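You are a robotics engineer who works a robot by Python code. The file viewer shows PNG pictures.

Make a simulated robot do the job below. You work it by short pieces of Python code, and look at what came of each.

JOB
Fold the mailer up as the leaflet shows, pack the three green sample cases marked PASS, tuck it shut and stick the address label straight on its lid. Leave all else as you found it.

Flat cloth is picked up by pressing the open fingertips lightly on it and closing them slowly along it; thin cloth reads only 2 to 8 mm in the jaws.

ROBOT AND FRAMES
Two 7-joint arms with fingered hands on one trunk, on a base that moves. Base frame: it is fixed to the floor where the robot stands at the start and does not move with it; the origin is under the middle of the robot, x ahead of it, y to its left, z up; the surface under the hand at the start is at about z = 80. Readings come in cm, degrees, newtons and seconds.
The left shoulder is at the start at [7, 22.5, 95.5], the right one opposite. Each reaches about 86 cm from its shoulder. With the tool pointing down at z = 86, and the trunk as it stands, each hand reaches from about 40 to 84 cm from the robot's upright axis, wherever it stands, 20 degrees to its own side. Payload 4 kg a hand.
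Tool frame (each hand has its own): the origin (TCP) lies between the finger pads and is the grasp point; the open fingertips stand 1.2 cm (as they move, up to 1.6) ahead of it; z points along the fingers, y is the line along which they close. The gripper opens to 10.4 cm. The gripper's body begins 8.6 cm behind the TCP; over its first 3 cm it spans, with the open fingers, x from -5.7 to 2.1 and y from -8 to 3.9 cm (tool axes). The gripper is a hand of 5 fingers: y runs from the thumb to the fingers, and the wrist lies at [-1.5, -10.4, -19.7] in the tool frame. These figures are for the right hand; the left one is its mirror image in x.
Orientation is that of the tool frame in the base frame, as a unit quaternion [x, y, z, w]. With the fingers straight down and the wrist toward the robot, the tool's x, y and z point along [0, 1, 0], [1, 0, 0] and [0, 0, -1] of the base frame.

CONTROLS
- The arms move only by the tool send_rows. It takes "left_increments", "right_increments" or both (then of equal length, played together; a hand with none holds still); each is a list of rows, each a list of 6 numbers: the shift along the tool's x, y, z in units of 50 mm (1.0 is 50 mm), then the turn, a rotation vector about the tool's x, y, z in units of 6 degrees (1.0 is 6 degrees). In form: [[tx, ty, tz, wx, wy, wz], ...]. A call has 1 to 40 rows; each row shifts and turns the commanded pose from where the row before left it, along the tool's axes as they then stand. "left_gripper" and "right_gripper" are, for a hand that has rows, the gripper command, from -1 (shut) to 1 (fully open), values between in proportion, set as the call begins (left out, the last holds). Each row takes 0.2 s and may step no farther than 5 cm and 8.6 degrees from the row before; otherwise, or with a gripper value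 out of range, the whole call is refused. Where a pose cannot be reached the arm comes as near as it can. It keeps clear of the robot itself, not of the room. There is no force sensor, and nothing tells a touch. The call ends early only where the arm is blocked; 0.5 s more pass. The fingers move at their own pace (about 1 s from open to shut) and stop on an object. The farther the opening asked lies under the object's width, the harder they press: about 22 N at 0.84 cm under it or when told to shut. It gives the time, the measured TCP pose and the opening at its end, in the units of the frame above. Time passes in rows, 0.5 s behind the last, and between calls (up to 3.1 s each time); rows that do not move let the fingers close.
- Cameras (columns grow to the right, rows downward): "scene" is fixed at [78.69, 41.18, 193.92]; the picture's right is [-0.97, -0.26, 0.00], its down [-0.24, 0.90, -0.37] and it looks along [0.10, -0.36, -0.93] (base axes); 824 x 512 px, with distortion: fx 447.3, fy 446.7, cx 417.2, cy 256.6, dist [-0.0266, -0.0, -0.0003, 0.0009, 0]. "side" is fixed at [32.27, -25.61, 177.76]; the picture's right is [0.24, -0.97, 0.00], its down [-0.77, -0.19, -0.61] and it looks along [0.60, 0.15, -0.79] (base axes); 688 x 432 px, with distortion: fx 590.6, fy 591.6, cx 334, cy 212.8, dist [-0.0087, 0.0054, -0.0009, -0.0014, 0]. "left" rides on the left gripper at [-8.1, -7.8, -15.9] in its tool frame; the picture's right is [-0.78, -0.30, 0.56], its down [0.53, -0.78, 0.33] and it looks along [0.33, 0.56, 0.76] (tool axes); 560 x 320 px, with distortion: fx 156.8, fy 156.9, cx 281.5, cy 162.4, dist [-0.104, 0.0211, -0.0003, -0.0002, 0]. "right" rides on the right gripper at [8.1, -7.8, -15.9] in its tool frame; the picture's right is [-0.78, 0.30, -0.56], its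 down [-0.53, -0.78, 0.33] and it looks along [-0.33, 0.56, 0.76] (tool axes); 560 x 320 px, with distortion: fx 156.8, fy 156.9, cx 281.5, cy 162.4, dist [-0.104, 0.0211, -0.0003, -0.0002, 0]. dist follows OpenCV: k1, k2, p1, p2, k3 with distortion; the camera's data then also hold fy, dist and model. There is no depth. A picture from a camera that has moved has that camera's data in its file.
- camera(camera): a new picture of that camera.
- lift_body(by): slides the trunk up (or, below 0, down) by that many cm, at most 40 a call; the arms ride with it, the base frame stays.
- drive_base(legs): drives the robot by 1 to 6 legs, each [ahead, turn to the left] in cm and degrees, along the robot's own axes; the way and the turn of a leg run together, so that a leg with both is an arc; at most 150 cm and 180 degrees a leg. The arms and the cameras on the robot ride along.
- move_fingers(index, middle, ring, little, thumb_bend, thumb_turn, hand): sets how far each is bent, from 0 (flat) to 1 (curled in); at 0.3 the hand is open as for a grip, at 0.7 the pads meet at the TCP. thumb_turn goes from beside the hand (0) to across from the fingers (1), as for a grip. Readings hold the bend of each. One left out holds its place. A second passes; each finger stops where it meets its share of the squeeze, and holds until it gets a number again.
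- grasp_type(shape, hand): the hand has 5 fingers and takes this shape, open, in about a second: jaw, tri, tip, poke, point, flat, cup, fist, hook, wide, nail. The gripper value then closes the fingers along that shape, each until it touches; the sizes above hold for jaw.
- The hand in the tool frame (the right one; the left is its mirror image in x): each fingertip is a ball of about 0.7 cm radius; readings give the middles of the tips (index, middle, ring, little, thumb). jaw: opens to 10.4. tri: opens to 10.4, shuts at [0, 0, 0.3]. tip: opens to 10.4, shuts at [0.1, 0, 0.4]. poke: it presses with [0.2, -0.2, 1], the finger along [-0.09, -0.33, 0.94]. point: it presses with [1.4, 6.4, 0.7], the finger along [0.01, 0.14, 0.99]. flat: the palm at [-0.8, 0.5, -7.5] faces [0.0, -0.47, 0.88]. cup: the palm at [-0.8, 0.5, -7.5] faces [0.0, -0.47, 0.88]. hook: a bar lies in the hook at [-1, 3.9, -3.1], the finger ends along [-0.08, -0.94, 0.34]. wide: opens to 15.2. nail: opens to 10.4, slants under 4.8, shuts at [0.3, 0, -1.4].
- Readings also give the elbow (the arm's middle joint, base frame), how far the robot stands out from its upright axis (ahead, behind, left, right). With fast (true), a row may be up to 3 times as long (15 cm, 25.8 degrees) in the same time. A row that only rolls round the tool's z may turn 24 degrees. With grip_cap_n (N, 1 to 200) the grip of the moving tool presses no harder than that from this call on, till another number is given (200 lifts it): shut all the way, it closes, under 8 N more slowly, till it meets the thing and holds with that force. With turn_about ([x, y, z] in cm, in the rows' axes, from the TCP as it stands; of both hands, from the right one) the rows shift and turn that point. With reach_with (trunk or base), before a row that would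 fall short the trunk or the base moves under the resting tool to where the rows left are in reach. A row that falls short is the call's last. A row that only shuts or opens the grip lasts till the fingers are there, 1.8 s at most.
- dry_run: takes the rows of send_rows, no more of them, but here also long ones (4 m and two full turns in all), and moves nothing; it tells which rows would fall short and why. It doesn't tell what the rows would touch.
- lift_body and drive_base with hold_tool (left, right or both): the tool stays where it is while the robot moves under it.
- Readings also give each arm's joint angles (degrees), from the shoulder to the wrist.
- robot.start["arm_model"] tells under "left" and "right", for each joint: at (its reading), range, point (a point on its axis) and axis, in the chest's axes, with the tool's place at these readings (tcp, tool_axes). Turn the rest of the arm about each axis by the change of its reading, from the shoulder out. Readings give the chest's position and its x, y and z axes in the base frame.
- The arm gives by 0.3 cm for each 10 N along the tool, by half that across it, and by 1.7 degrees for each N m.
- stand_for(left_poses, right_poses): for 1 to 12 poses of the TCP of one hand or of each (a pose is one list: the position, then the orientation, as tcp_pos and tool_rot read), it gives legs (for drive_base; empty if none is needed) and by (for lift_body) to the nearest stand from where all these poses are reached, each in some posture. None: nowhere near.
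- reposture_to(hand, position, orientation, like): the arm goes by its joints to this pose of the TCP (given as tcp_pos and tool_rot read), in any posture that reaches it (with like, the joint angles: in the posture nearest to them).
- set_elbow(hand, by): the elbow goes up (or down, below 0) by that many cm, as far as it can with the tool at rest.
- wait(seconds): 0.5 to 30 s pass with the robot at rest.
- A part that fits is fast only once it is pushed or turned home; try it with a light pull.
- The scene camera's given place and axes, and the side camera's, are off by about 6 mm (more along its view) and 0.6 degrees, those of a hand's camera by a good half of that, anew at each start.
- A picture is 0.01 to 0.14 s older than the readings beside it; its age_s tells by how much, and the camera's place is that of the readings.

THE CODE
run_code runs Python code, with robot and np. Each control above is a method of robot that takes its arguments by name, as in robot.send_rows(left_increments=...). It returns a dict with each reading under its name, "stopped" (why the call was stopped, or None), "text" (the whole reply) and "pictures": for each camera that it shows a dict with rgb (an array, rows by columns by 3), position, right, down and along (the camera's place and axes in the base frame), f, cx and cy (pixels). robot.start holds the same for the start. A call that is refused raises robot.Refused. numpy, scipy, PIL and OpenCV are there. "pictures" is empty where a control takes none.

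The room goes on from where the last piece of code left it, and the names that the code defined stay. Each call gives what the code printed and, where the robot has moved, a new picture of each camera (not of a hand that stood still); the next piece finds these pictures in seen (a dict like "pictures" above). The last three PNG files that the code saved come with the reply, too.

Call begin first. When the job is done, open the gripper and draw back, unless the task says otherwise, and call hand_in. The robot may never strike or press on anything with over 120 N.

Request:
begin()

```text
The code runs in /workdir/runs/start0.
time_s: 0.0
left_tcp_pos: [60.52, 8.23, 102.52]
left_tool_rot: [0.707, 0.707, 0.0, 0.0]
left_opening: 10.36
left_shape: jaw
left_bend: [0.3, 0.3, 0.3, 0.3, 0.3, 0.97]
left_fingertips: [[-0.61, 5.73, 0.32], [1.18, 5.9, 0.39], [2.8, 5.97, -0.04], [4.27, 5.73, -1.89], [0.0, -5.88, 0.15]]
left_joint angles: [94.2, 11.5, -42.4, 77.9, 45.5, -115.2, 41.9]
left_elbow: [39.5, 27.89, 99.32]
right_tcp_pos: [47.81, -37.98, 98.62]
right_tool_rot: [0.707, 0.707, 0.0, 0.0]
right_opening: 10.35
right_shape: jaw
right_bend: [0.3, 0.3, 0.3, 0.3, 0.3, 0.97]
right_fingertips: [[0.57, 5.73, 0.29], [-1.1, 5.9, 0.4], [-2.78, 5.83, -0.05], [-4.34, 5.74, -1.96], [0.04, -5.89, 0.21]]
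right_joint angles: [2.6, 124.7, 14.2, 106.3, 113.4, -60.2, 24.9]
right_elbow: [8.04, -49.29, 114.97]
trunk travel left (down, up): [-45.0, 49.0]
robot x, y, heading: [-0.25, -0.06, 0.1]
stands out: [68.1, 27.0, 35.5, 57.2]
chest position: [0.1, -0.03, 95.56]
chest axes: [[1.0, 0.0, -0.0002], [0.0, 1.0, 0.0001], [0.0002, -0.0001, 1.0]]
at 0 s; pictures: scene, right, left, side
```

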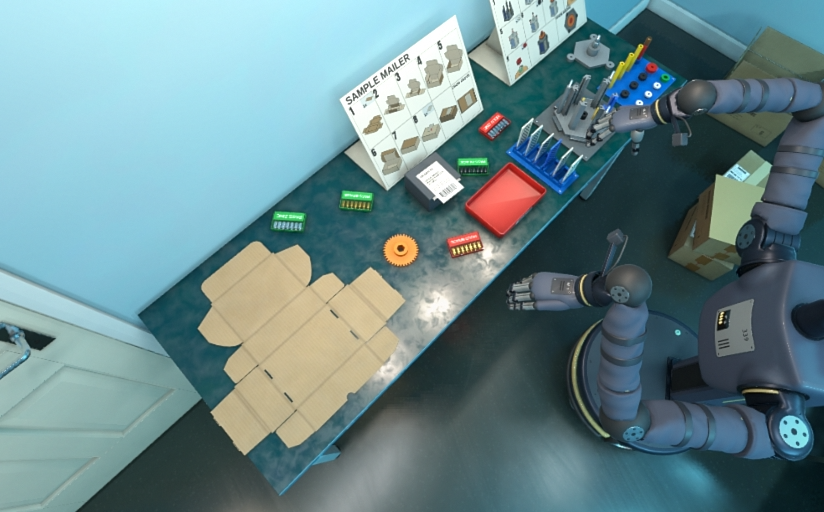

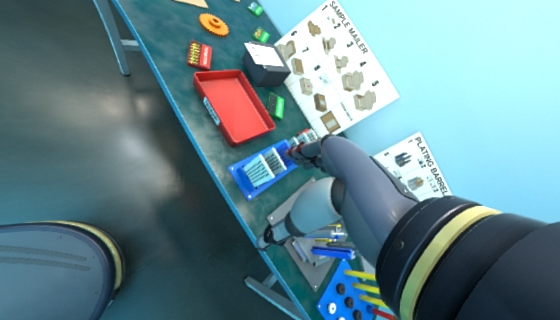

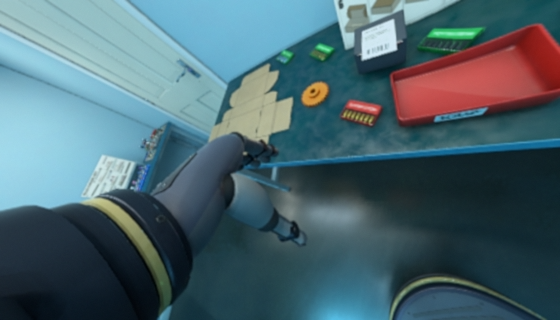

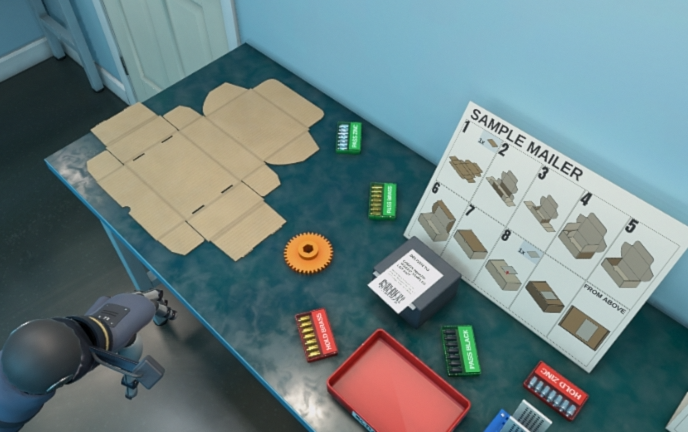

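```python
from PIL import Image
import cv2, json
print(robot.start.keys())
P=robot.start['pictures']
for k,v in P.items():
    print(k,{a:(b if a!='rgb' else b.shape) for a,b in v.items()})
def crop(img,box,s,name):
    im=Image.fromarray(img).crop(box); im=im.resize((int(im.width*s),int(im.height*s)),Image.LANCZOS); im.save(name)
crop(P['side']['rgb'],(400,90,688,380),4.5,'a.png')
crop(P['scene']['rgb'],(330,5,500,200),6,'b.png')
crop(P['side']['rgb'],(70,60,350,280),5,'c.png')
print(robot.start['arm_model'])
```

```text
dict_keys(['stopped', 'text', 'time_s', 'left_tcp_pos', 'left_tool_rot', 'left_opening', 'left_shape', 'left_bend', 'left_fingertips', 'left_joint angles', 'left_elbow', 'right_tcp_pos', 'right_tool_rot', 'right_opening', 'right_shape', 'right_bend', 'right_fingertips', 'right_joint angles', 'right_elbow', 'trunk travel left (down, up)', 'robot x, y, heading', 'stands out', 'chest position', 'chest axes', 'pictures', 'arm_model'])
scene {'position': array([ 78.69,  41.18, 193.92]), 'right': array([-0.9656, -0.2599,  0.    ]), 'down': array([-0.2416,  0.8975, -0.369 ]), 'along': array([ 0.0959, -0.3564, -0.9294]), 'f': 447.3, 'cx': 417.2, 'cy': 256.6, 'fy': 446.7, 'dist': array([-0.0266, -0.    , -0.0003,  0.0009,  0.    ]), 'model': 'radial', 'age_s': 0.043, 'rgb': (512, 824, 3)}
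right {'position': array([ 39.85, -30.09, 114.57]), 'right': array([ 0.2964, -0.7761,  0.5567]), 'down': array([-0.7765, -0.5352, -0.3327]), 'along': array([ 0.5562, -0.3335, -0.7612]), 'f': 156.8, 'cx': 281.5, 'cy': 162.4, 'fy': 156.9, 'dist': array([-0.104 ,  0.0211, -0.0003, -0.0002,  0.    ]), 'model': 'radial', 'age_s': 0.032, 'rgb': (320, 560, 3)}
left {'position': array([ 5.2650e+01, -1.0000e-02,  1.1854e+02]), 'right': array([-0.2965, -0.7759, -0.5568]), 'down': array([-0.7771,  0.5349, -0.3314]), 'along': array([ 0.5551,  0.3344, -0.7616]), 'f': 156.8, 'cx': 281.5, 'cy': 162.4, 'fy': 156.9, 'dist': array([-0.104 ,  0.0211, -0.0003, -0.0002,  0.    ]), 'model': 'radial', 'age_s': 0.021, 'rgb': (320, 560, 3)}
side {'position': array([ 32.27, -25.61, 177.76]), 'right': array([ 0.2429, -0.97  ,  0.    ]), 'down': array([-0.765 , -0.1916, -0.6149]), 'along': array([ 0.5964,  0.1494, -0.7886]), 'f': 590.6, 'cx': 334.0, 'cy': 212.8, 'fy': 591.6, 'dist': array([-0.0087,  0.0054, -0.0009, -0.0014,  0.    ]), 'model': 'radial', 'age_s': 0.038, 'rgb': (432, 688, 3)}
{'left': {'at': [94.19, 11.51, -42.36, 77.91, 45.55, -115.17, 41.86], 'range': [[-66.0, 170.0], [-23.0, 147.0], [-147.0, 147.0], [2.0, 144.0], [-164.0, 164.0], [-115.0, 115.0], [-172.0, 172.0]], 'point': [[6.98, 15.51, 0.01], [6.98, 22.51, 0.0], [16.66, 24.49, 0.71], [39.39, 27.78, 3.86], [44.08, 22.46, 11.08], [50.04, 9.73, 26.79], [53.35, 9.73, 22.4]], 'axis': [[0.0, -1.0, 0.0001], [-0.0732, 0.0001, 0.9973], [-0.9773, -0.1996, -0.0717], [0.1964, -0.7241, -0.6612], [-0.2829, 0.6038, -0.7453], [-0.5327, -0.7451, -0.4014], [-0.6016, -0.0002, 0.7988]], 'slides': [False, False, False, False, False, False, False], 'tcp': [60.48, 8.23, 7.07], 'tool_axes': [[-0.0005, 1.0, -0.0001], [1.0, 0.0005, -0.0002], [-0.0002, -0.0001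, -1.0]]}, 'right': {'at': [2.64, 124.71, 14.25, 106.29, 113.41, -60.25, 24.86], 'range': [[-66.0, 170.0], [-23.0, 147.0], [-147.0, 147.0], [2.0, 144.0], [-164.0, 164.0], [-115.0, 115.0], [-172.0, 172.0]], 'point': [[6.98, -15.49, 0.01], [6.98, -22.49, 0.01], [6.72, -30.63, 5.64], [8.04, -49.33, 19.28], [17.73, -47.21, 21.27], [37.28, -39.51, 22.9], [40.59, -39.51, 18.51]], 'axis': [[0.0, -1.0, 0.0001], [-0.9989, 0.0, -0.0462], [-0.0263, -0.822, 0.5689], [-0.2826, 0.552, 0.7845], [0.9277, 0.3651, 0.0773], [0.336, -0.9073, 0.2529], [0.6015, 0.0001, -0.7989]], 'slides': [False, False, False, False, False, False, False], 'tcp': [47.72, -38.01, 3.18], 'tool_axes': [[-0.0002, 1.0, 0.0], [1.0, 0.0002, -0.0004], [-0.0004, 0.0, -1.0]]}}
at 0 s; pictures: a.png, b.png, c.png
```

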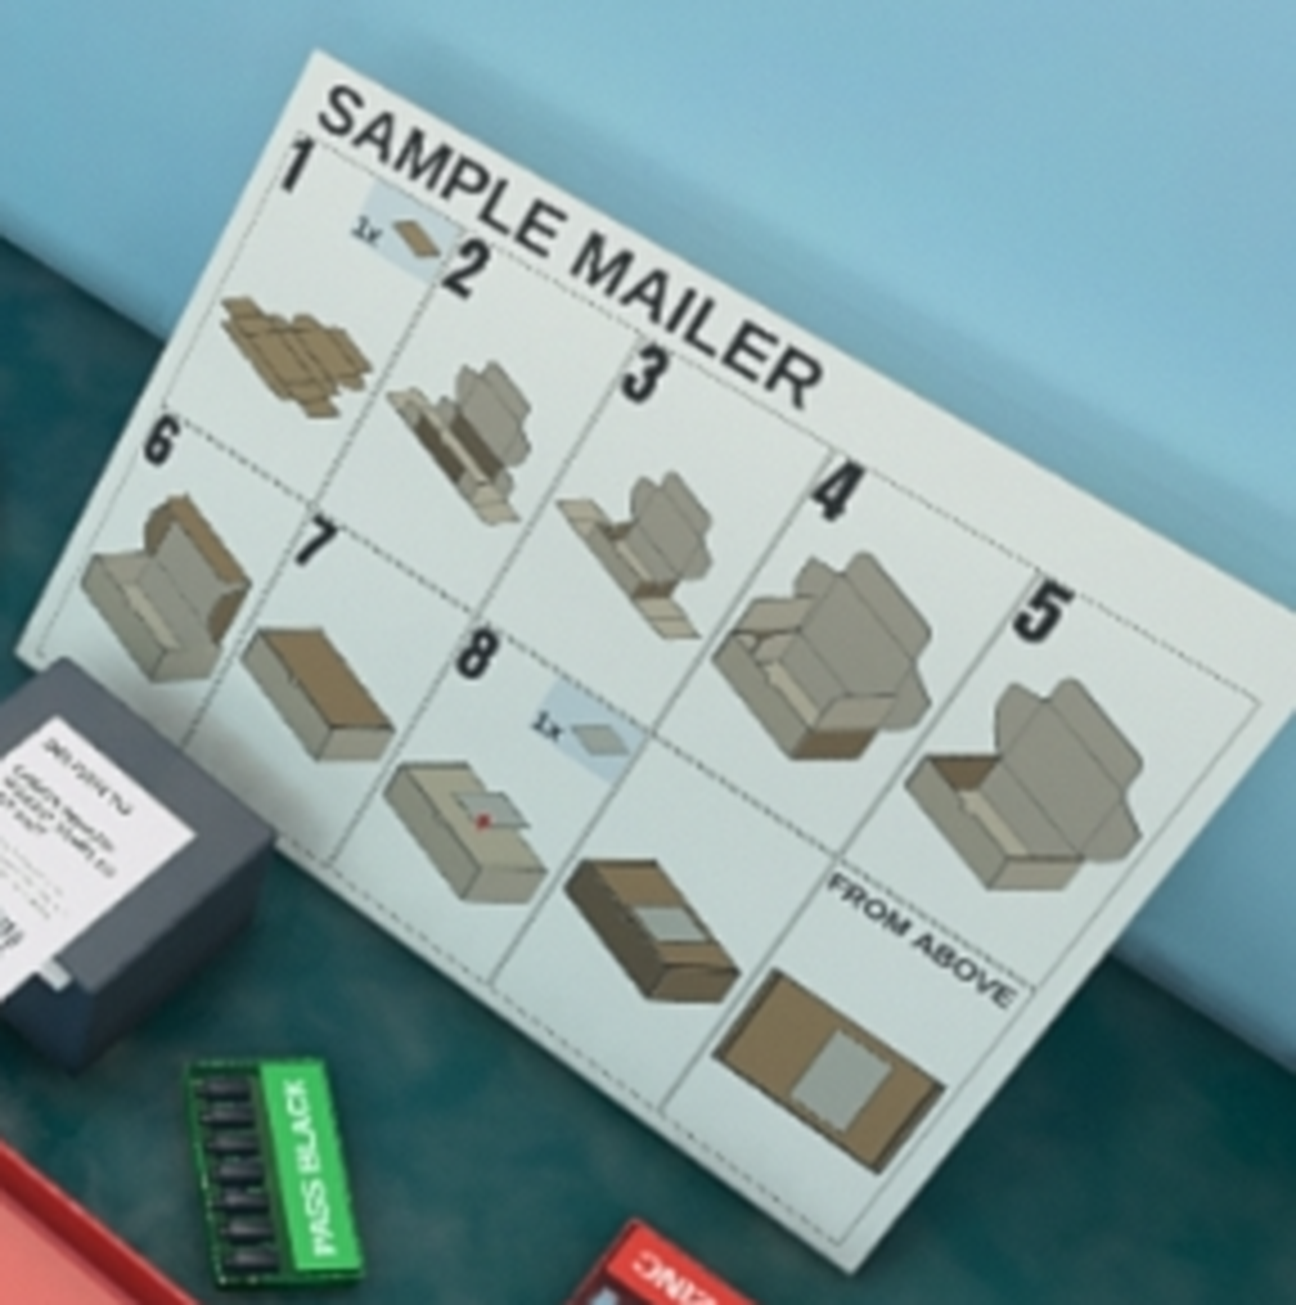

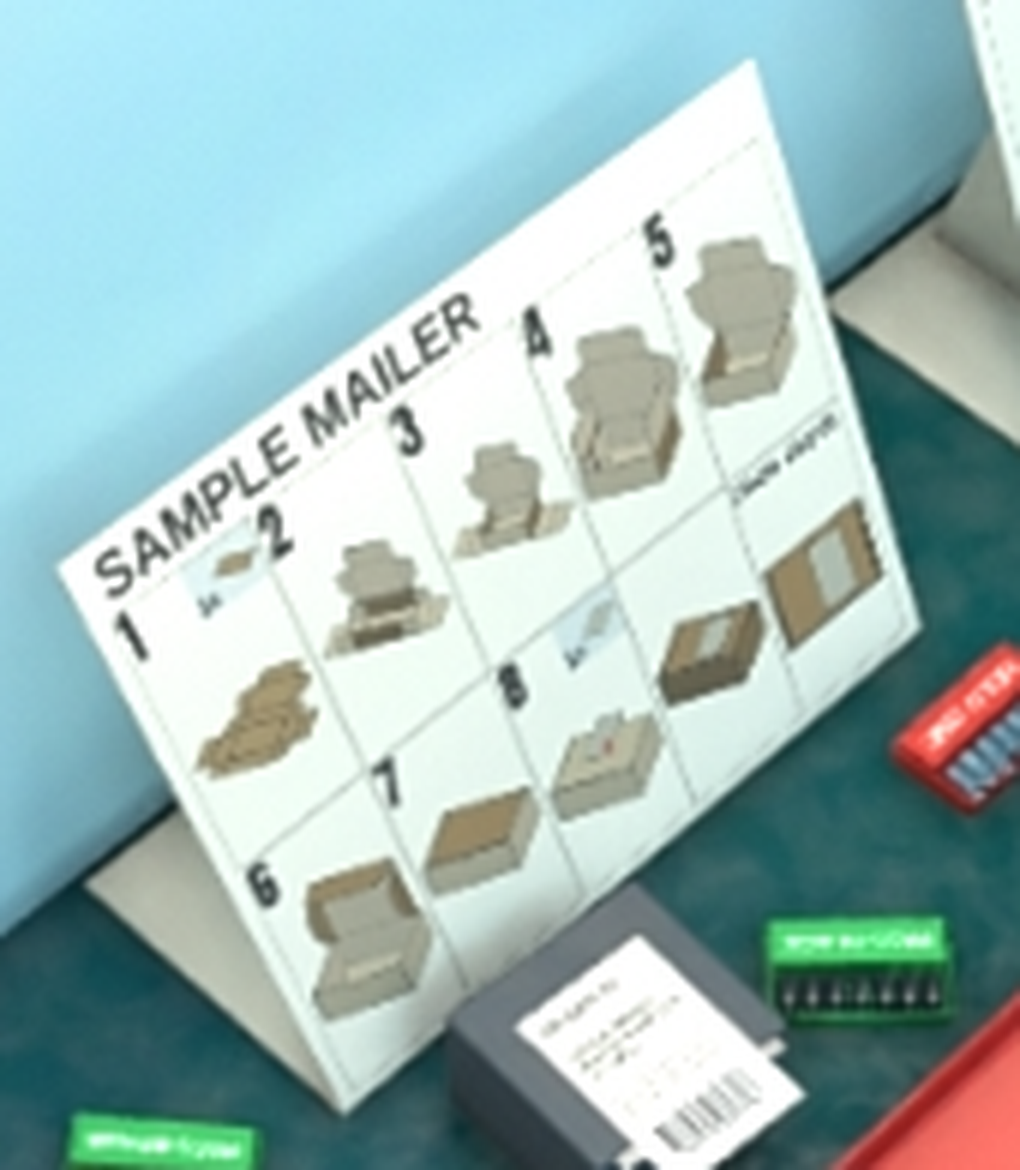

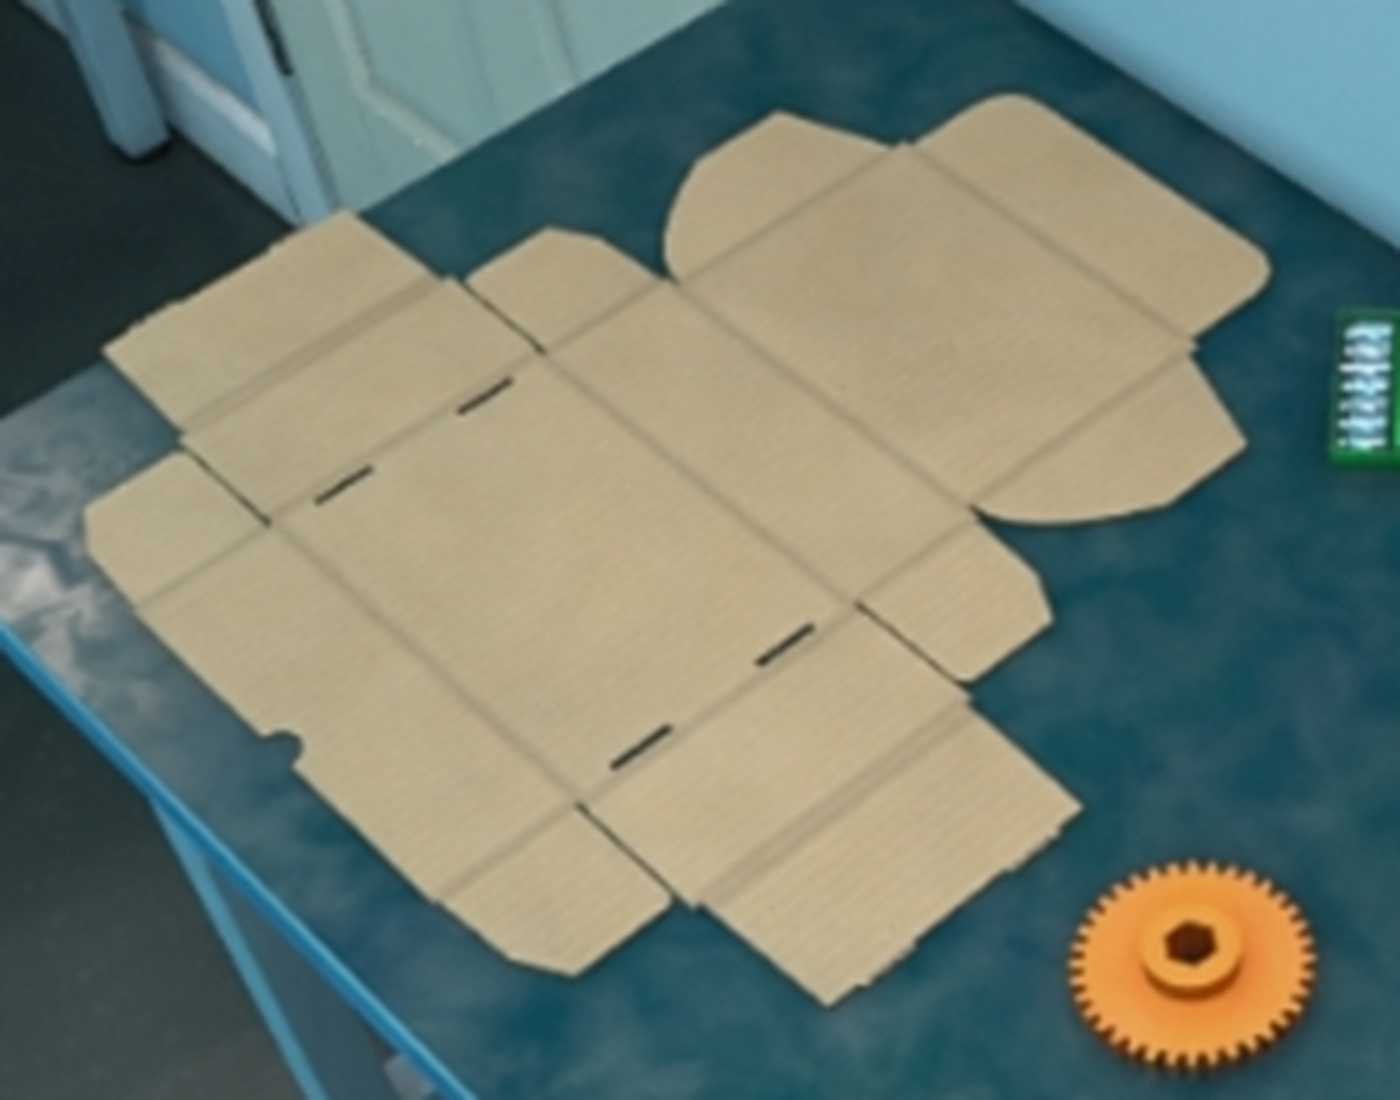

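```python
from scipy.spatial.transform import Rotation as Rot
np.set_printoptions(precision=2,suppress=True,linewidth=150)
def K(c): return np.array([[c['f'],0,c['cx']],[0,c.get('fy',c['f']),c['cy']],[0,0,1.]])
def Rc(c):
    R=np.array([c['right'],c['down'],c['along']],float)
    u,s,vt=np.linalg.svd(R); return u@vt
def ray(c,uv):
    p=cv2.undistortPointsIter(np.array(uv,float).reshape(-1,1,2),K(c),np.array(c['dist'],float),None,None,(3,100,1e-9)).reshape(-1,2)
    d=np.c_[p,np.ones(len(p))]@Rc(c)
    return d/np.linalg.norm(d,axis=1,keepdims=True)
def onz(c,uv,z):
    d=ray(c,uv); o=np.array(c['position'])
    return o+d*((z-o[2])/d[:,2])[:,None]
def proj(c,X):
    X=np.array(X,float).reshape(-1,3); q=(X-np.array(c['position']))@Rc(c).T
    x=q[:,0]/q[:,2]; y=q[:,1]/q[:,2]; k1,k2,p1,p2,k3=c['dist']; r2=x*x+y*y
    g=1+k1*r2+k2*r2**2+k3*r2**3
    xd=x*g+2*p1*x*y+p2*(r2+2*x*x); yd=y*g+p1*(r2+2*y*y)+2*p2*x*y
    out=np.c_[c['f']*xd+c['cx'],c.get('fy',c['f'])*yd+c['cy']]
    out[q[:,2]<=0.1]=-1e4
    return out
def tri(obs):
    A=np.zeros((3,3));b=np.zeros(3);L=[]
    for c,uv in obs:
        d=ray(c,[uv])[0];o=np.array(c['position']);M=np.eye(3)-np.outer(d,d);A+=M;b+=M@o;L.append((M,o))
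    X=np.linalg.solve(A,b)
    return X,[float(np.linalg.norm(M@(X-o))) for M,o in L]
crop(P['scene']['rgb'],(180,225,420,465),5.5,'a.png')
S=P['scene'];D=P['side']
print(tri([(S,(401,248)),(D,(70+1190/5-.5,60+942/5-.5))]))
print(tri([(S,(139,314)),(D,(245,43))]))
print(tri([(S,(281,494)),(D,(45,159))]))
```

```text
(array([95.69, -3.97, 80.32]), [0.39167184822750606, 0.3916718482274789])
(array([159.24,  31.88,  77.56]), [0.46259085362190777, 0.46259085362190705])
(array([106.29,  62.05,  77.93]), [0.5823935152466561, 0.5823935152466281])
at 0 s; pictures: a.png
```

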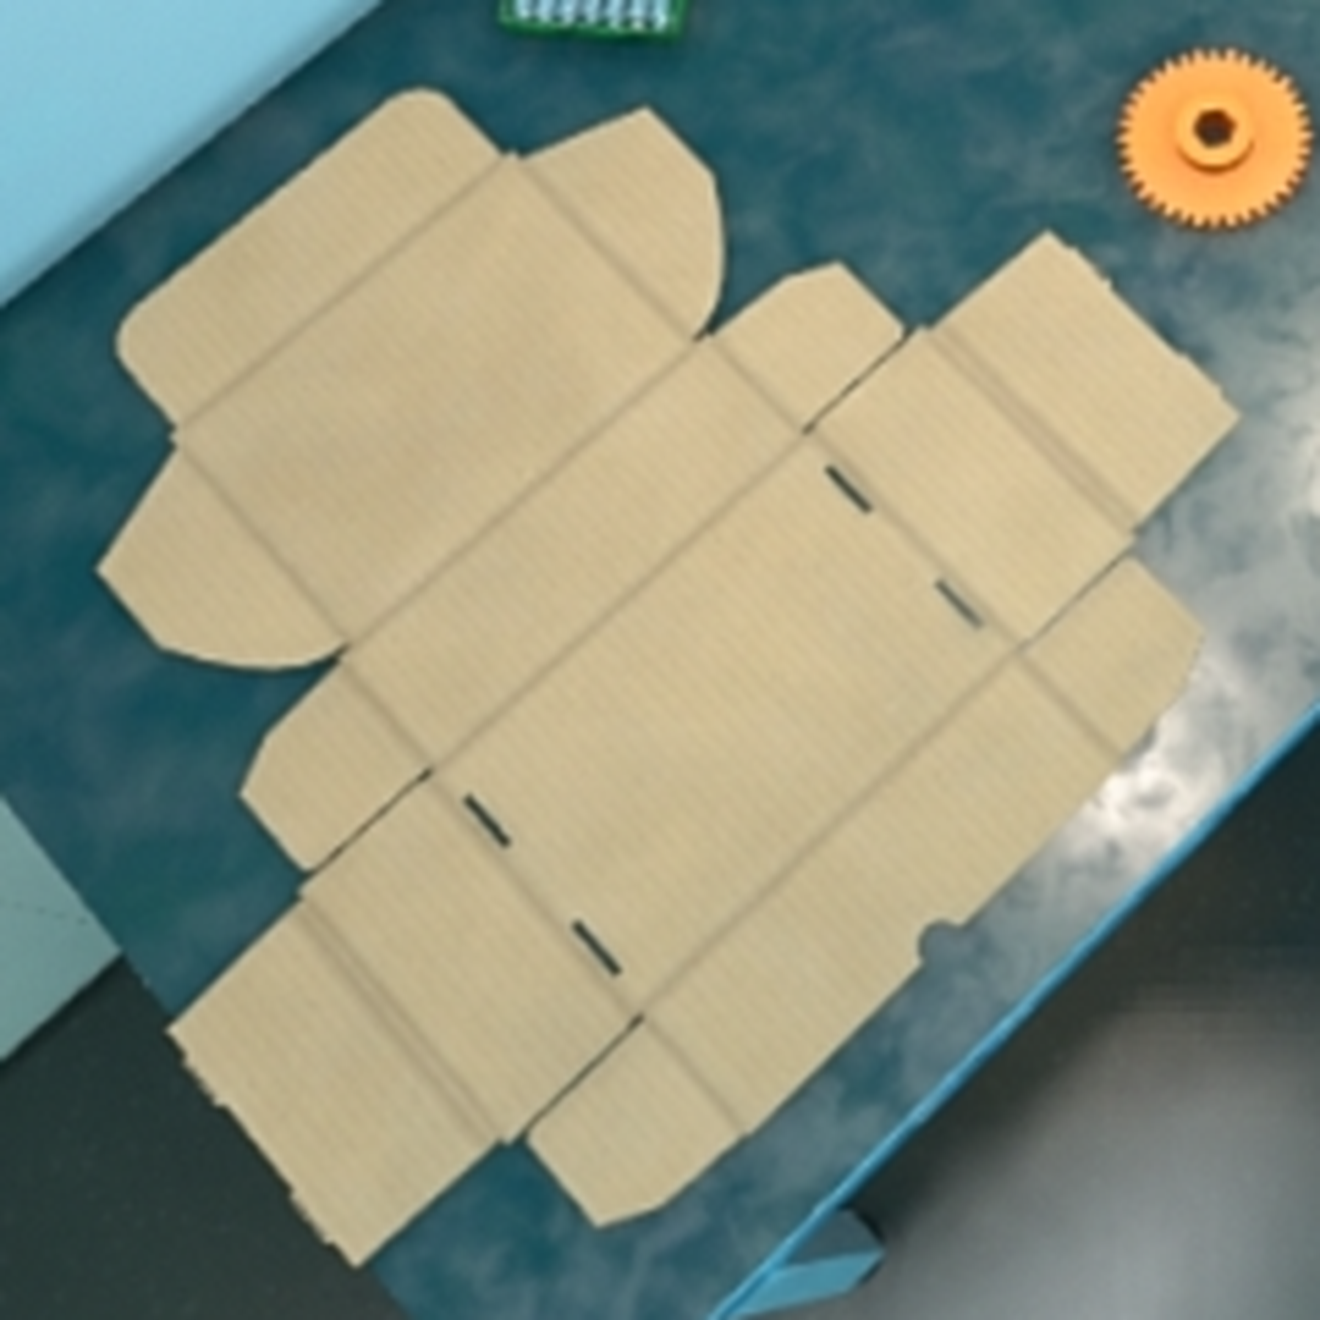

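```python
def sp(x,y): return (180+x/5.5-.5,225+y/5.5-.5)
def dp(x,y): return (70+x/5-.5,60+y/5-.5)
pairs={'baseFL':(sp(641,1018),dp(270,523)),'baseFR':(sp(1022,649),dp(580,805)),'baseBR':(sp(808,430),dp(857,603)),'baseBL':(sp(430,772),dp(543,352)),
'sideR_F':(sp(1242,413),dp(829,1008)),'sideR_B':(sp(1047,230),dp(1084,806)),'sideL_F':(sp(357,1269),dp(102,349)),'sideL_B':(sp(166,1031),dp(349,208)),
'dustL':(sp(96,569),dp(780,110)),'dustR':(sp(648,106),dp(1248,442)),'lidL':(sp(172,436),dp(908,143)),'lidR':(sp(515,152),dp(1196,352))}
for k,(a,b) in pairs.items():
    print(k,tri([(S,a),(D,b)]), onz(S,[a],80)[0],onz(D,[b],80)[0])
print(onz(S,[(281,494),(500,275),(139,314),(620,150)],80))
```

```text
baseFL (array([109.27,  43.55,  78.07]), [0.3944891375094357, 0.39448913750943565]) [108.44  43.74  80.  ] [108.14  42.03  80.  ]
baseFR (array([97.59, 23.29, 78.32]), [0.2841119162007485, 0.28411191620076126]) [97.09 23.73 80.  ] [96.74 22.33 80.  ]
baseBR (array([110.93,  15.76,  78.4 ]), [0.39484210780949747, 0.3948421078095061]) [110.17  16.37  80.  ] [110.05  14.91  80.  ]
baseBL (array([122.64,  35.9 ,  78.02]), [0.40665036478222905, 0.40665036478219807]) [121.55  36.24  80.  ] [121.26  34.52  80.  ]
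sideR_F (array([90.61,  9.55, 78.31]), [0.17460487647862633, 0.17460487647861125]) [90.3  10.13 80.  ] [89.77  8.86 80.  ]
sideR_B (array([102.8 ,   2.72,  78.1 ]), [0.34705497236811667, 0.3470549723681269]) [102.13   3.59  80.  ] [101.79   2.01  80.  ]
sideL_F (array([117.68,  56.63,  77.98]), [0.47163759500180075, 0.4716375950018012]) [116.61  56.63  80.  ] [116.38  54.76  80.  ]
sideL_B (array([130.07,  49.77,  77.66]), [0.5242267391271956, 0.524226739127209]) [128.59  49.89  80.  ] [128.3  47.8  80. ]
dustL (array([142.08,  31.17,  77.97]), [0.5103655611230414, 0.5103655611230592]) [140.51  31.66  80.  ] [140.42  29.84  80.  ]
dustR (array([124.72,   1.5 ,  78.29]), [0.502369045467029, 0.502369045467044]) [123.62   2.46  80.  ] [123.66   0.8   80.  ]
lidL (array([141.45,  24.03,  77.74]), [0.5406705608920767, 0.5406705608920851]) [139.74  24.71  80.  ] [139.59  22.71  80.  ]
lidR (array([130.56,   5.58,  77.7 ]), [0.39470505188286165, 0.39470505188284044]) [129.2    6.56  80.  ] [128.74   4.69  80.  ]
[[105.33  62.01  80.  ]
 [ 67.49  -3.14  80.  ]
 [157.1   32.35  80.  ]
 [ 39.89 -52.34  80.  ]]
at 0 s; pictures: none, as the robot has not moved
```

```python
from PIL import ImageDraw
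TH=np.radians(-30.0)
RT=np.array([[np.cos(TH),-np.sin(TH),0],[np.sin(TH),np.cos(TH),0],[0,0,1]]) # table->base
def T2B(p): return np.array(p,float)@RT.T
def B2T(p): return np.array(p,float)@RT
def ortho(c,u0,u1,v0,v1,z,s,name=None,grid=5):
    # up = +u, left = +v
    H=int((u1-u0)*s);W=int((v1-v0)*s)
    uu=u1-(np.arange(H)+.5)/s; vv=v1-(np.arange(W)+.5)/s
    U,V=np.meshgrid(uu,vv,indexing='ij')
    X=T2B(np.c_[U.ravel(),V.ravel(),np.full(U.size,z)])
    px=proj(c,X).astype(np.float32)
    im=cv2.remap(c['rgb'],px[:,0].reshape(H,W),px[:,1].reshape(H,W),cv2.INTER_CUBIC)
    I=Image.fromarray(im)
    if grid:
        d=ImageDraw.Draw(I,'RGBA')
        for u in np.arange(np.ceil(u0/grid)*grid,u1,grid):
            y=(u1-u)*s; d.line([(0,y),(W,y)],fill=(255,0,0,70)); d.text((2,y),'%g'%u,fill=(255,255,0))
        for v in np.arange(np.ceil(v0/grid)*grid,v1,grid):
            x=(v1-v)*s; d.line([(x,0),(x,H)],fill=(255,0,0,70)); d.text((x+2,2),'%g'%v,fill=(255,255,0))
    if name: I.save(name)
    return I
ortho(S,55,125,-20,112,80,11,'a.png')
ortho(S,60,116,50,112,80.2,20,'b.png')
ortho(D,55,125,-20,112,80,11,'c.png')
```

```text
at 0 s; pictures: a.png, b.png, c.png
```

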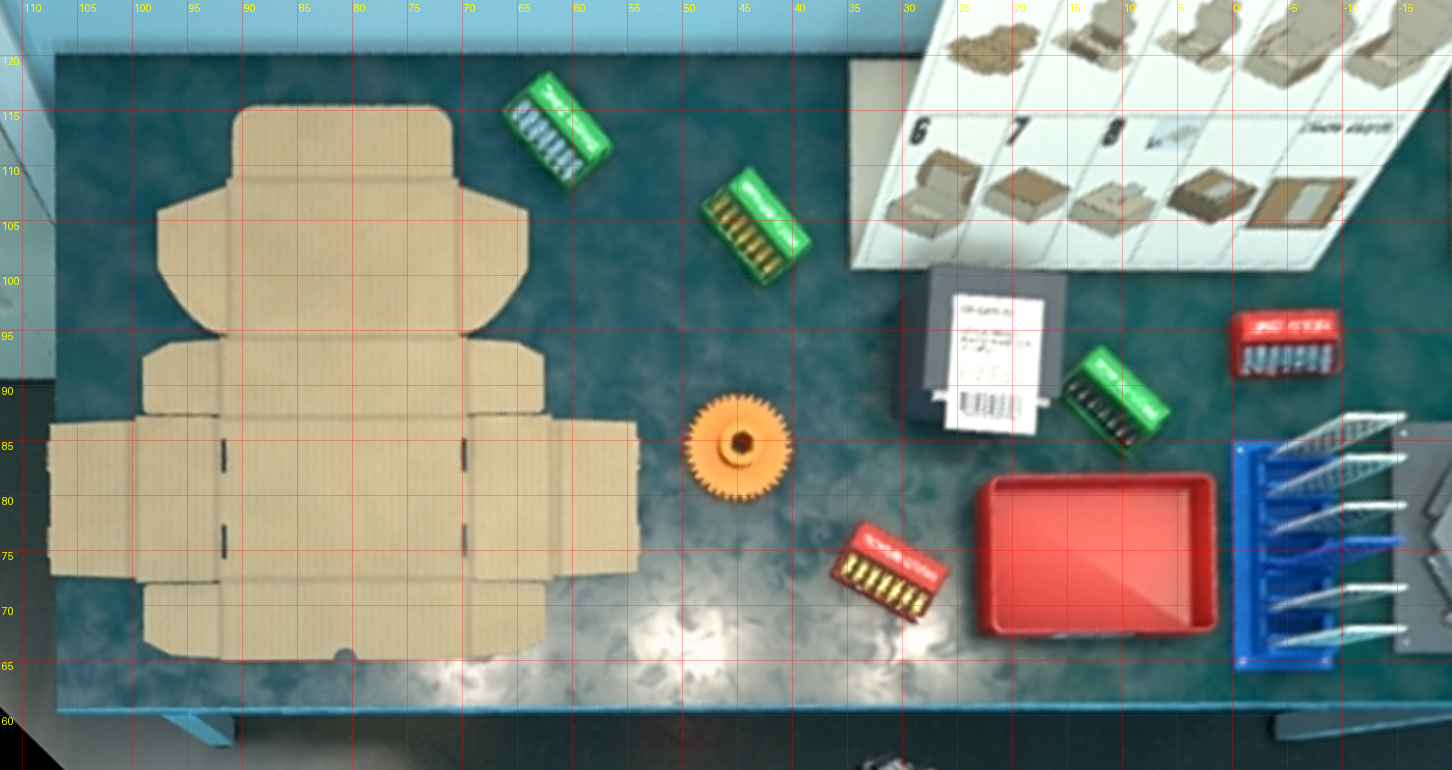

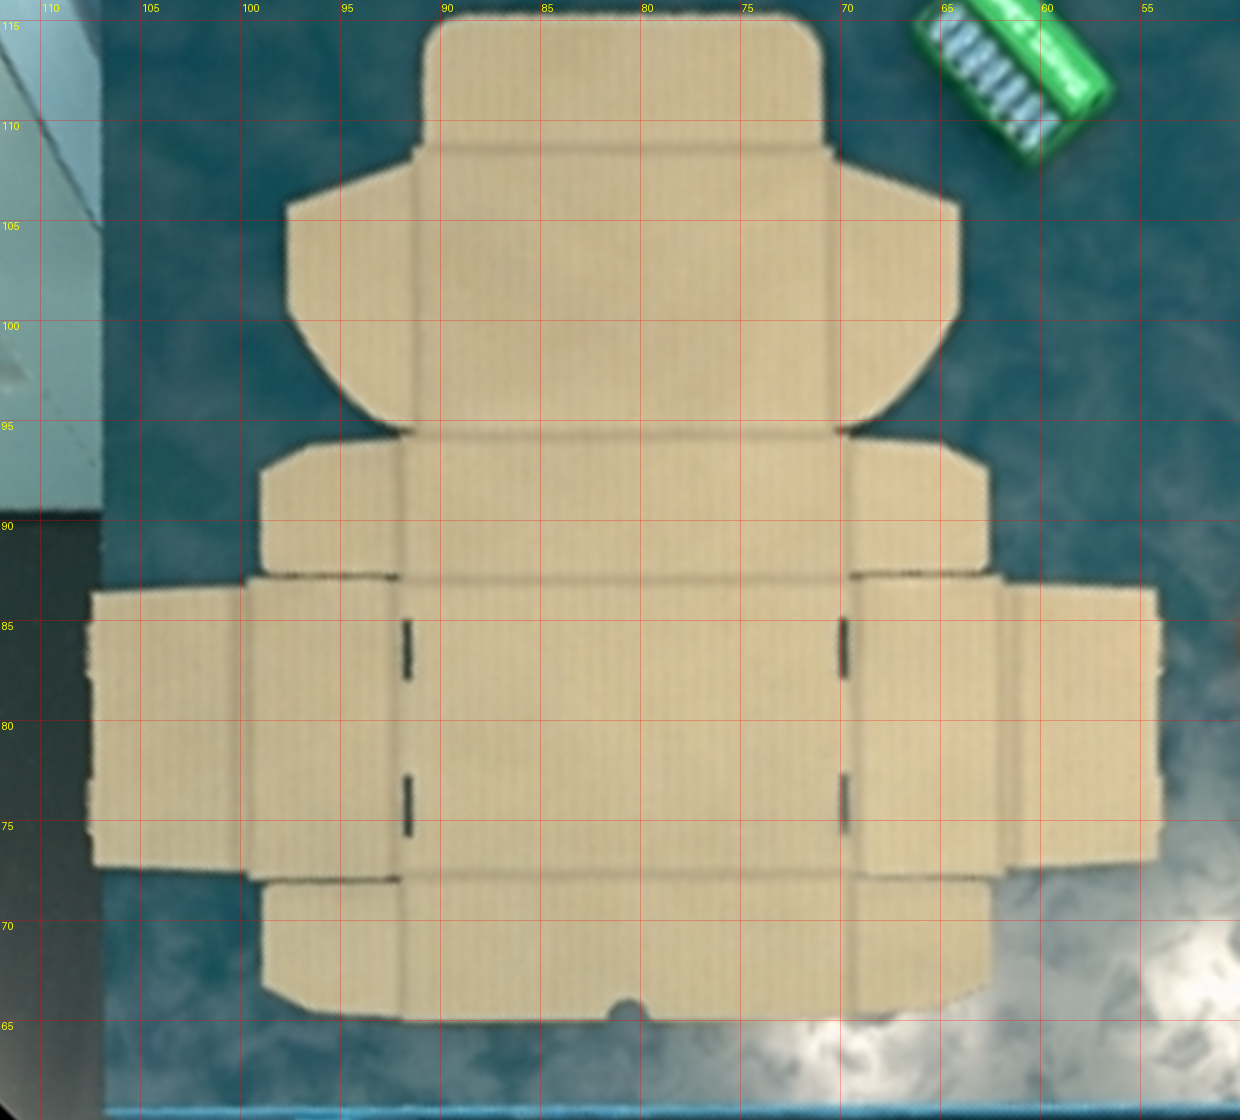

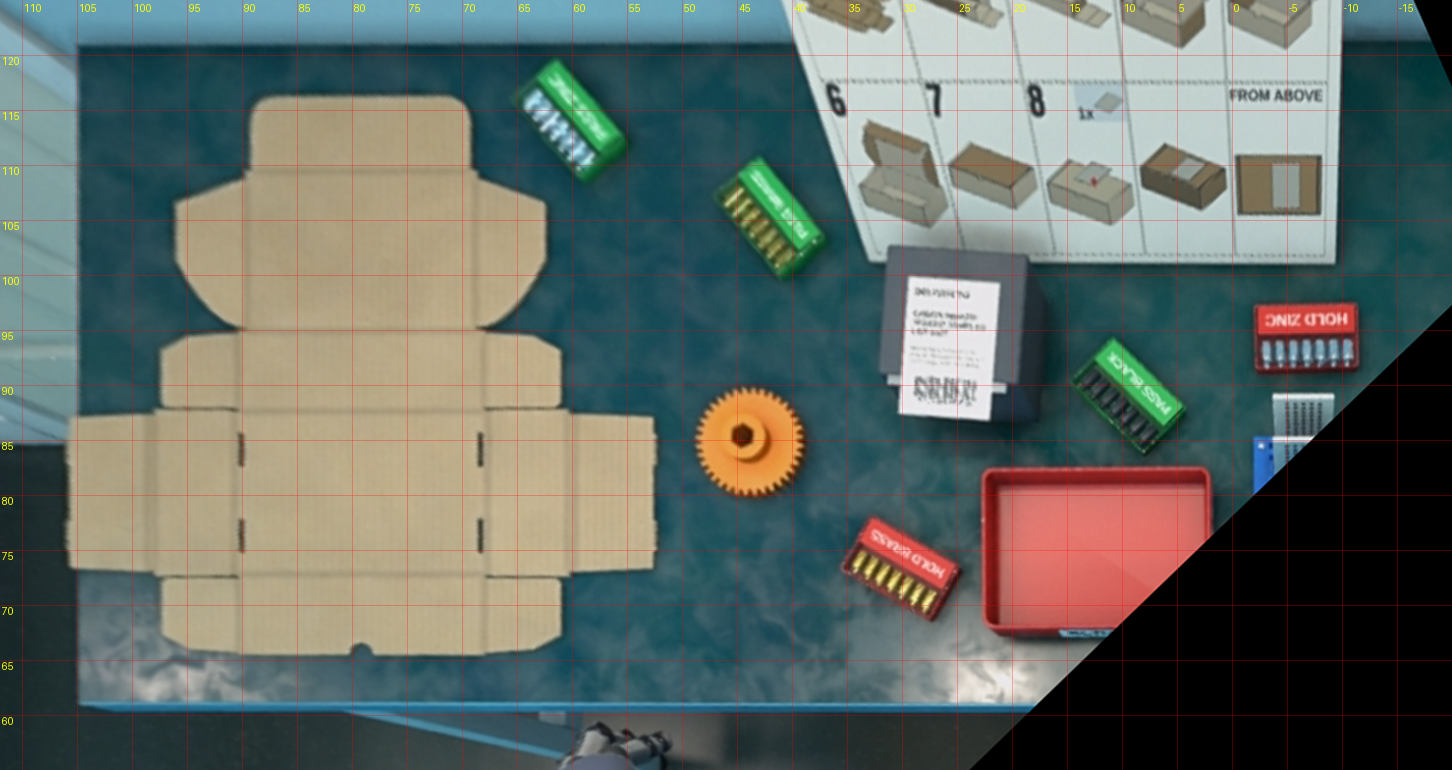

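```python
def lp(x,y): return (400+x/4.5-.5,90+y/4.5-.5)
src=np.float32([lp(316,48),(700,232),lp(851,1276),lp(14,648)])
# find the top right corner by line intersection
def inter(a,b,c,d):
    a,b,c,d=[np.r_[p,1] for p in (a,b,c,d)]
    x=np.cross(np.cross(a,b),np.cross(c,d)); return x[:2]/x[2]
src[1]=inter(lp(316,48),lp(1296,612),lp(851,1276),lp(1296,705))
W,H=1680,1000
M=cv2.getPerspectiveTransform(src,np.float32([(0,0),(W,0),(W,H),(0,H)]))
Image.fromarray(cv2.warpPerspective(D['rgb'],M,(W,H),flags=cv2.INTER_LANCZOS4)).save('a.png')
crop(D['rgb'],(355,225,475,335),9,'b.png')
```

```text
at 0 s; pictures: a.png, b.png
```

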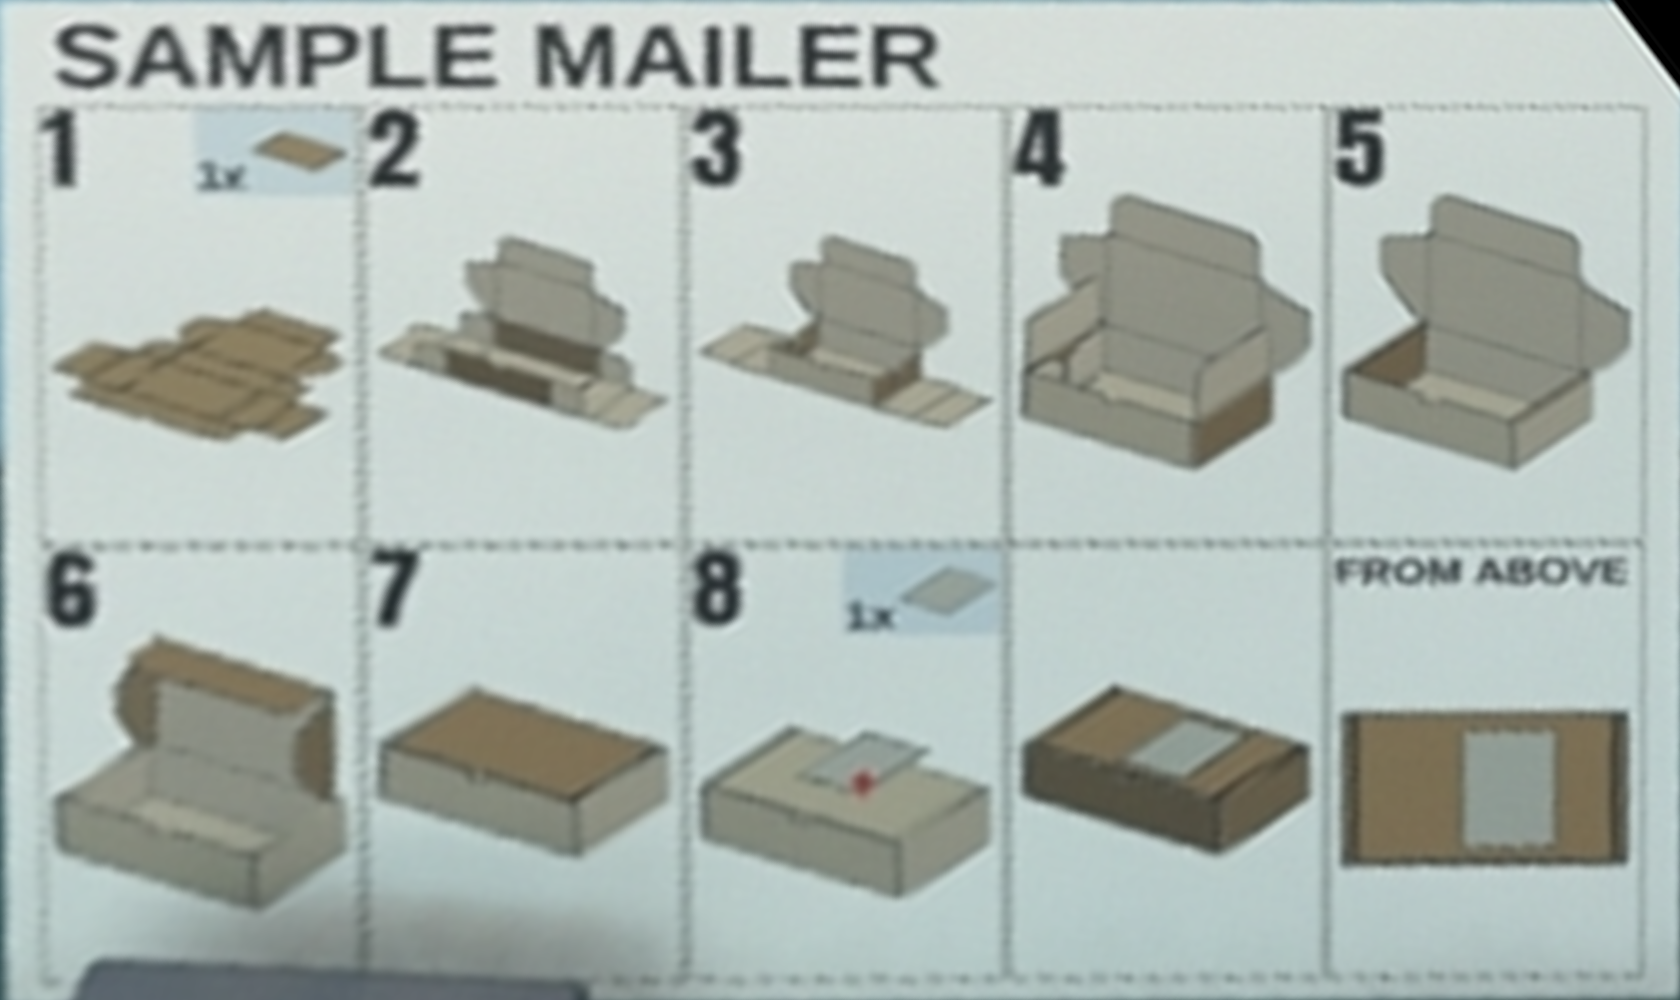

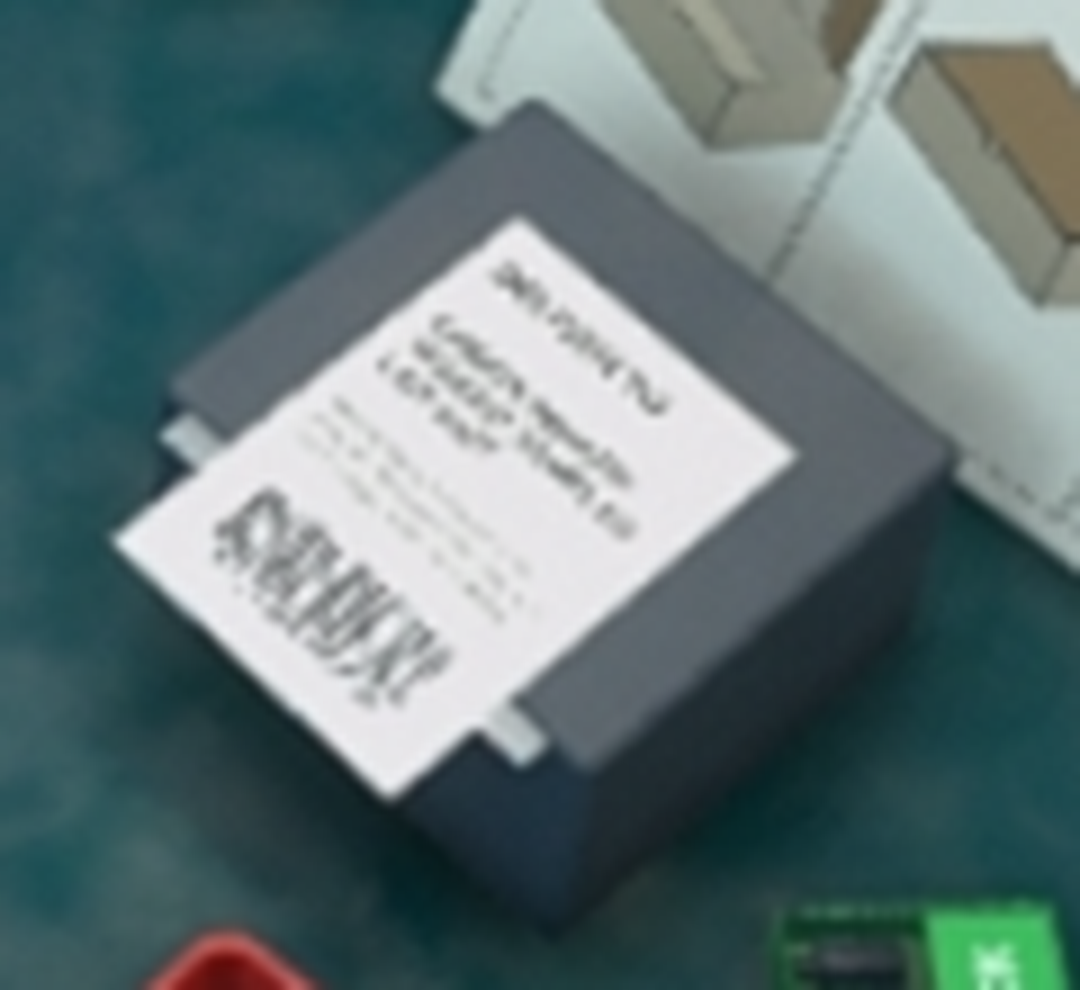

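```python
print(B2T(onz(D,[(97,88),(0,10),(130,100)],0)))
print(B2T(onz(P['left'],[(175,135),(140,185),(95,190),(160,130)],80)))
ST={k:v for k,v in robot.start.items()}
def upd(r):
    for k,v in r.items():
        if k not in('pictures',): ST[k]=v
    if r.get('stopped'): print('STOPPED:',r['stopped'])
    return r
def pose(h):
    return B2T(ST[h+'_tcp_pos']), RT.T@Rot.from_quat(ST[h+'_tool_rot']).as_matrix()
def tips(h):
    p,R=pose(h); return p+np.array(ST[h+'_fingertips'])@R.T
r=upd(robot.lift_body(by=22))
print(r['text'])
```

```text
[[116.93 218.21   0.  ]
 [115.47 308.18   0.  ]
 [122.76 200.47   0.  ]]
[[ 95.57 171.43  80.  ]
 [ 50.91 226.64  80.  ]
 [ 18.89 888.5   80.  ]
 [115.48 234.8   80.  ]]
time_s: 3.2
left_tcp_pos: [60.59, 8.25, 124.44]
left_tool_rot: [0.707, 0.708, 0.0, -0.001]
left_opening: 10.36
left_shape: jaw
left_bend: [0.3, 0.3, 0.3, 0.3, 0.3, 0.97]
left_fingertips: [[-0.61, 5.73, 0.32], [1.18, 5.9, 0.39], [2.8, 5.97, -0.04], [4.27, 5.73, -1.89], [0.0, -5.88, 0.15]]
left_joint angles: [94.1, 11.4, -42.1, 77.9, 45.3, -115.3, 41.8]
left_elbow: [39.41, 27.9, 121.07]
right_tcp_pos: [47.83, -38.09, 120.48]
right_tool_rot: [0.707, 0.707, 0.0, -0.001]
right_opening: 10.35
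right_shape: jaw
right_bend: [0.3, 0.3, 0.3, 0.3, 0.3, 0.97]
right_fingertips: [[0.57, 5.73, 0.29], [-1.1, 5.9, 0.4], [-2.78, 5.83, -0.05], [-4.34, 5.74, -1.96], [0.04, -5.89, 0.21]]
right_joint angles: [2.7, 124.7, 14.2, 106.3, 113.4, -60.3, 24.8]
right_elbow: [8.0, -49.55, 136.59]
trunk travel left (down, up): [-67.0, 27.0]
robot x, y, heading: [-0.25, -0.06, 0.1]
stands out: [68.1, 27.0, 35.4, 57.2]
chest position: [-0.15, -0.02, 117.37]
chest axes: [[1.0, 0.0, -0.0005], [0.0, 1.0, 0.0003], [0.0005, -0.0003, 1.0]]
at 3 s; pictures: scene, right, left, side
```

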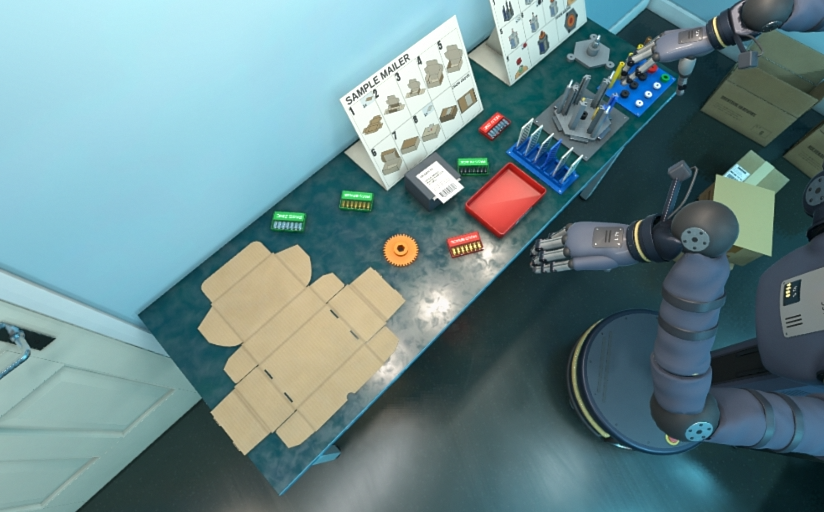

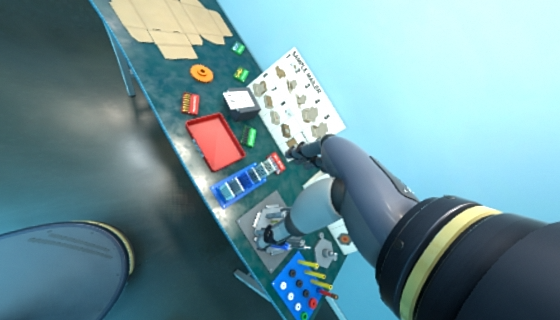

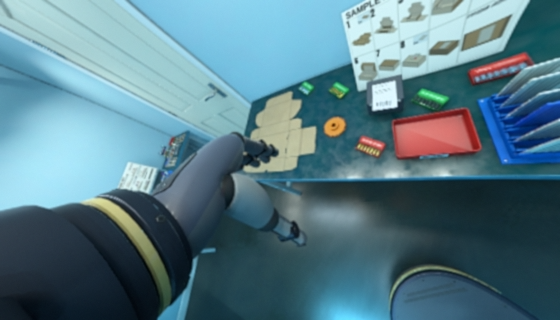

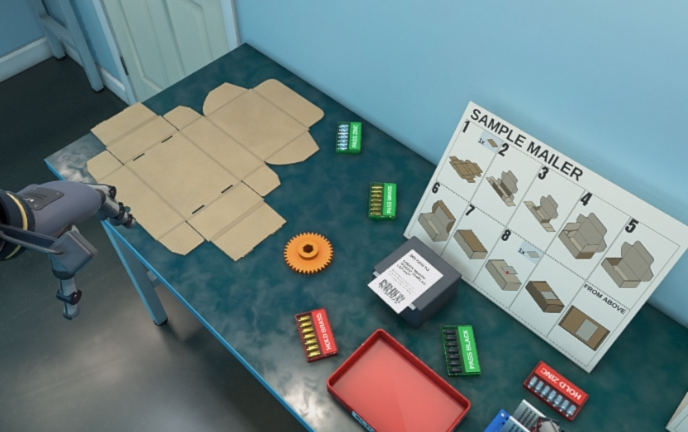

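```python
def wrap(a): return (a+180)%360-180
def base_T():
    x,y,h=ST['robot x, y, heading']; p=B2T([x,y,0]); return p[0],p[1],wrap(h+30)
def drive_to(u,v,hd=0,back=False):
    u0,v0,h0=base_T()
    d=np.hypot(u-u0,v-v0); a=np.degrees(np.arctan2(v-v0,u-u0))
    if back: a=wrap(a+180); d=-d
    legs=[[0,float(wrap(a-h0))],[float(d),0],[0,float(wrap(hd-a))]]
    legs=[l for l in legs if abs(l[0])>0.2 or abs(l[1])>0.2]
    r=upd(robot.drive_base(legs=legs)); print('base',np.array(base_T())); return r
r=drive_to(20,80.75)
print(r['text'])
```

```text
base [19.64 81.22  1.1 ]
time_s: 13.2
left_tcp_pos: [114.68, 38.92, 124.51]
left_tool_rot: [0.86, 0.511, 0.001, 0.0]
left_opening: 10.36
left_shape: jaw
left_bend: [0.3, 0.3, 0.3, 0.3, 0.3, 0.97]
left_fingertips: [[-0.61, 5.73, 0.32], [1.18, 5.9, 0.39], [2.8, 5.97, -0.04], [4.27, 5.73, -1.89], [0.0, -5.88, 0.15]]
left_joint angles: [94.2, 11.3, -42.1, 77.8, 45.2, -115.3, 41.7]
left_elbow: [105.49, 66.43, 121.22]
right_tcp_pos: [81.51, 4.58, 120.67]
right_tool_rot: [0.86, 0.51, 0.0, 0.0]
right_opening: 10.35
right_shape: jaw
right_bend: [0.3, 0.3, 0.3, 0.3, 0.3, 0.97]
right_fingertips: [[0.57, 5.73, 0.29], [-1.1, 5.9, 0.4], [-2.78, 5.83, -0.05], [-4.34, 5.74, -1.96], [0.04, -5.89, 0.21]]
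right_joint angles: [2.6, 124.7, 14.4, 106.2, 113.5, -60.3, 24.8]
right_elbow: [40.78, 13.6, 136.71]
trunk travel left (down, up): [-66.9, 27.1]
robot x, y, heading: [57.62, 60.52, -28.9]
stands out: [68.1, 27.0, 35.4, 57.1]
chest position: [57.67, 60.78, 117.52]
chest axes: [[0.878, -0.4787, -0.0003], [0.4787, 0.878, -0.0002], [0.0004, 0.0001, 1.0]]
at 13 s; pictures: scene, right, left, side
```

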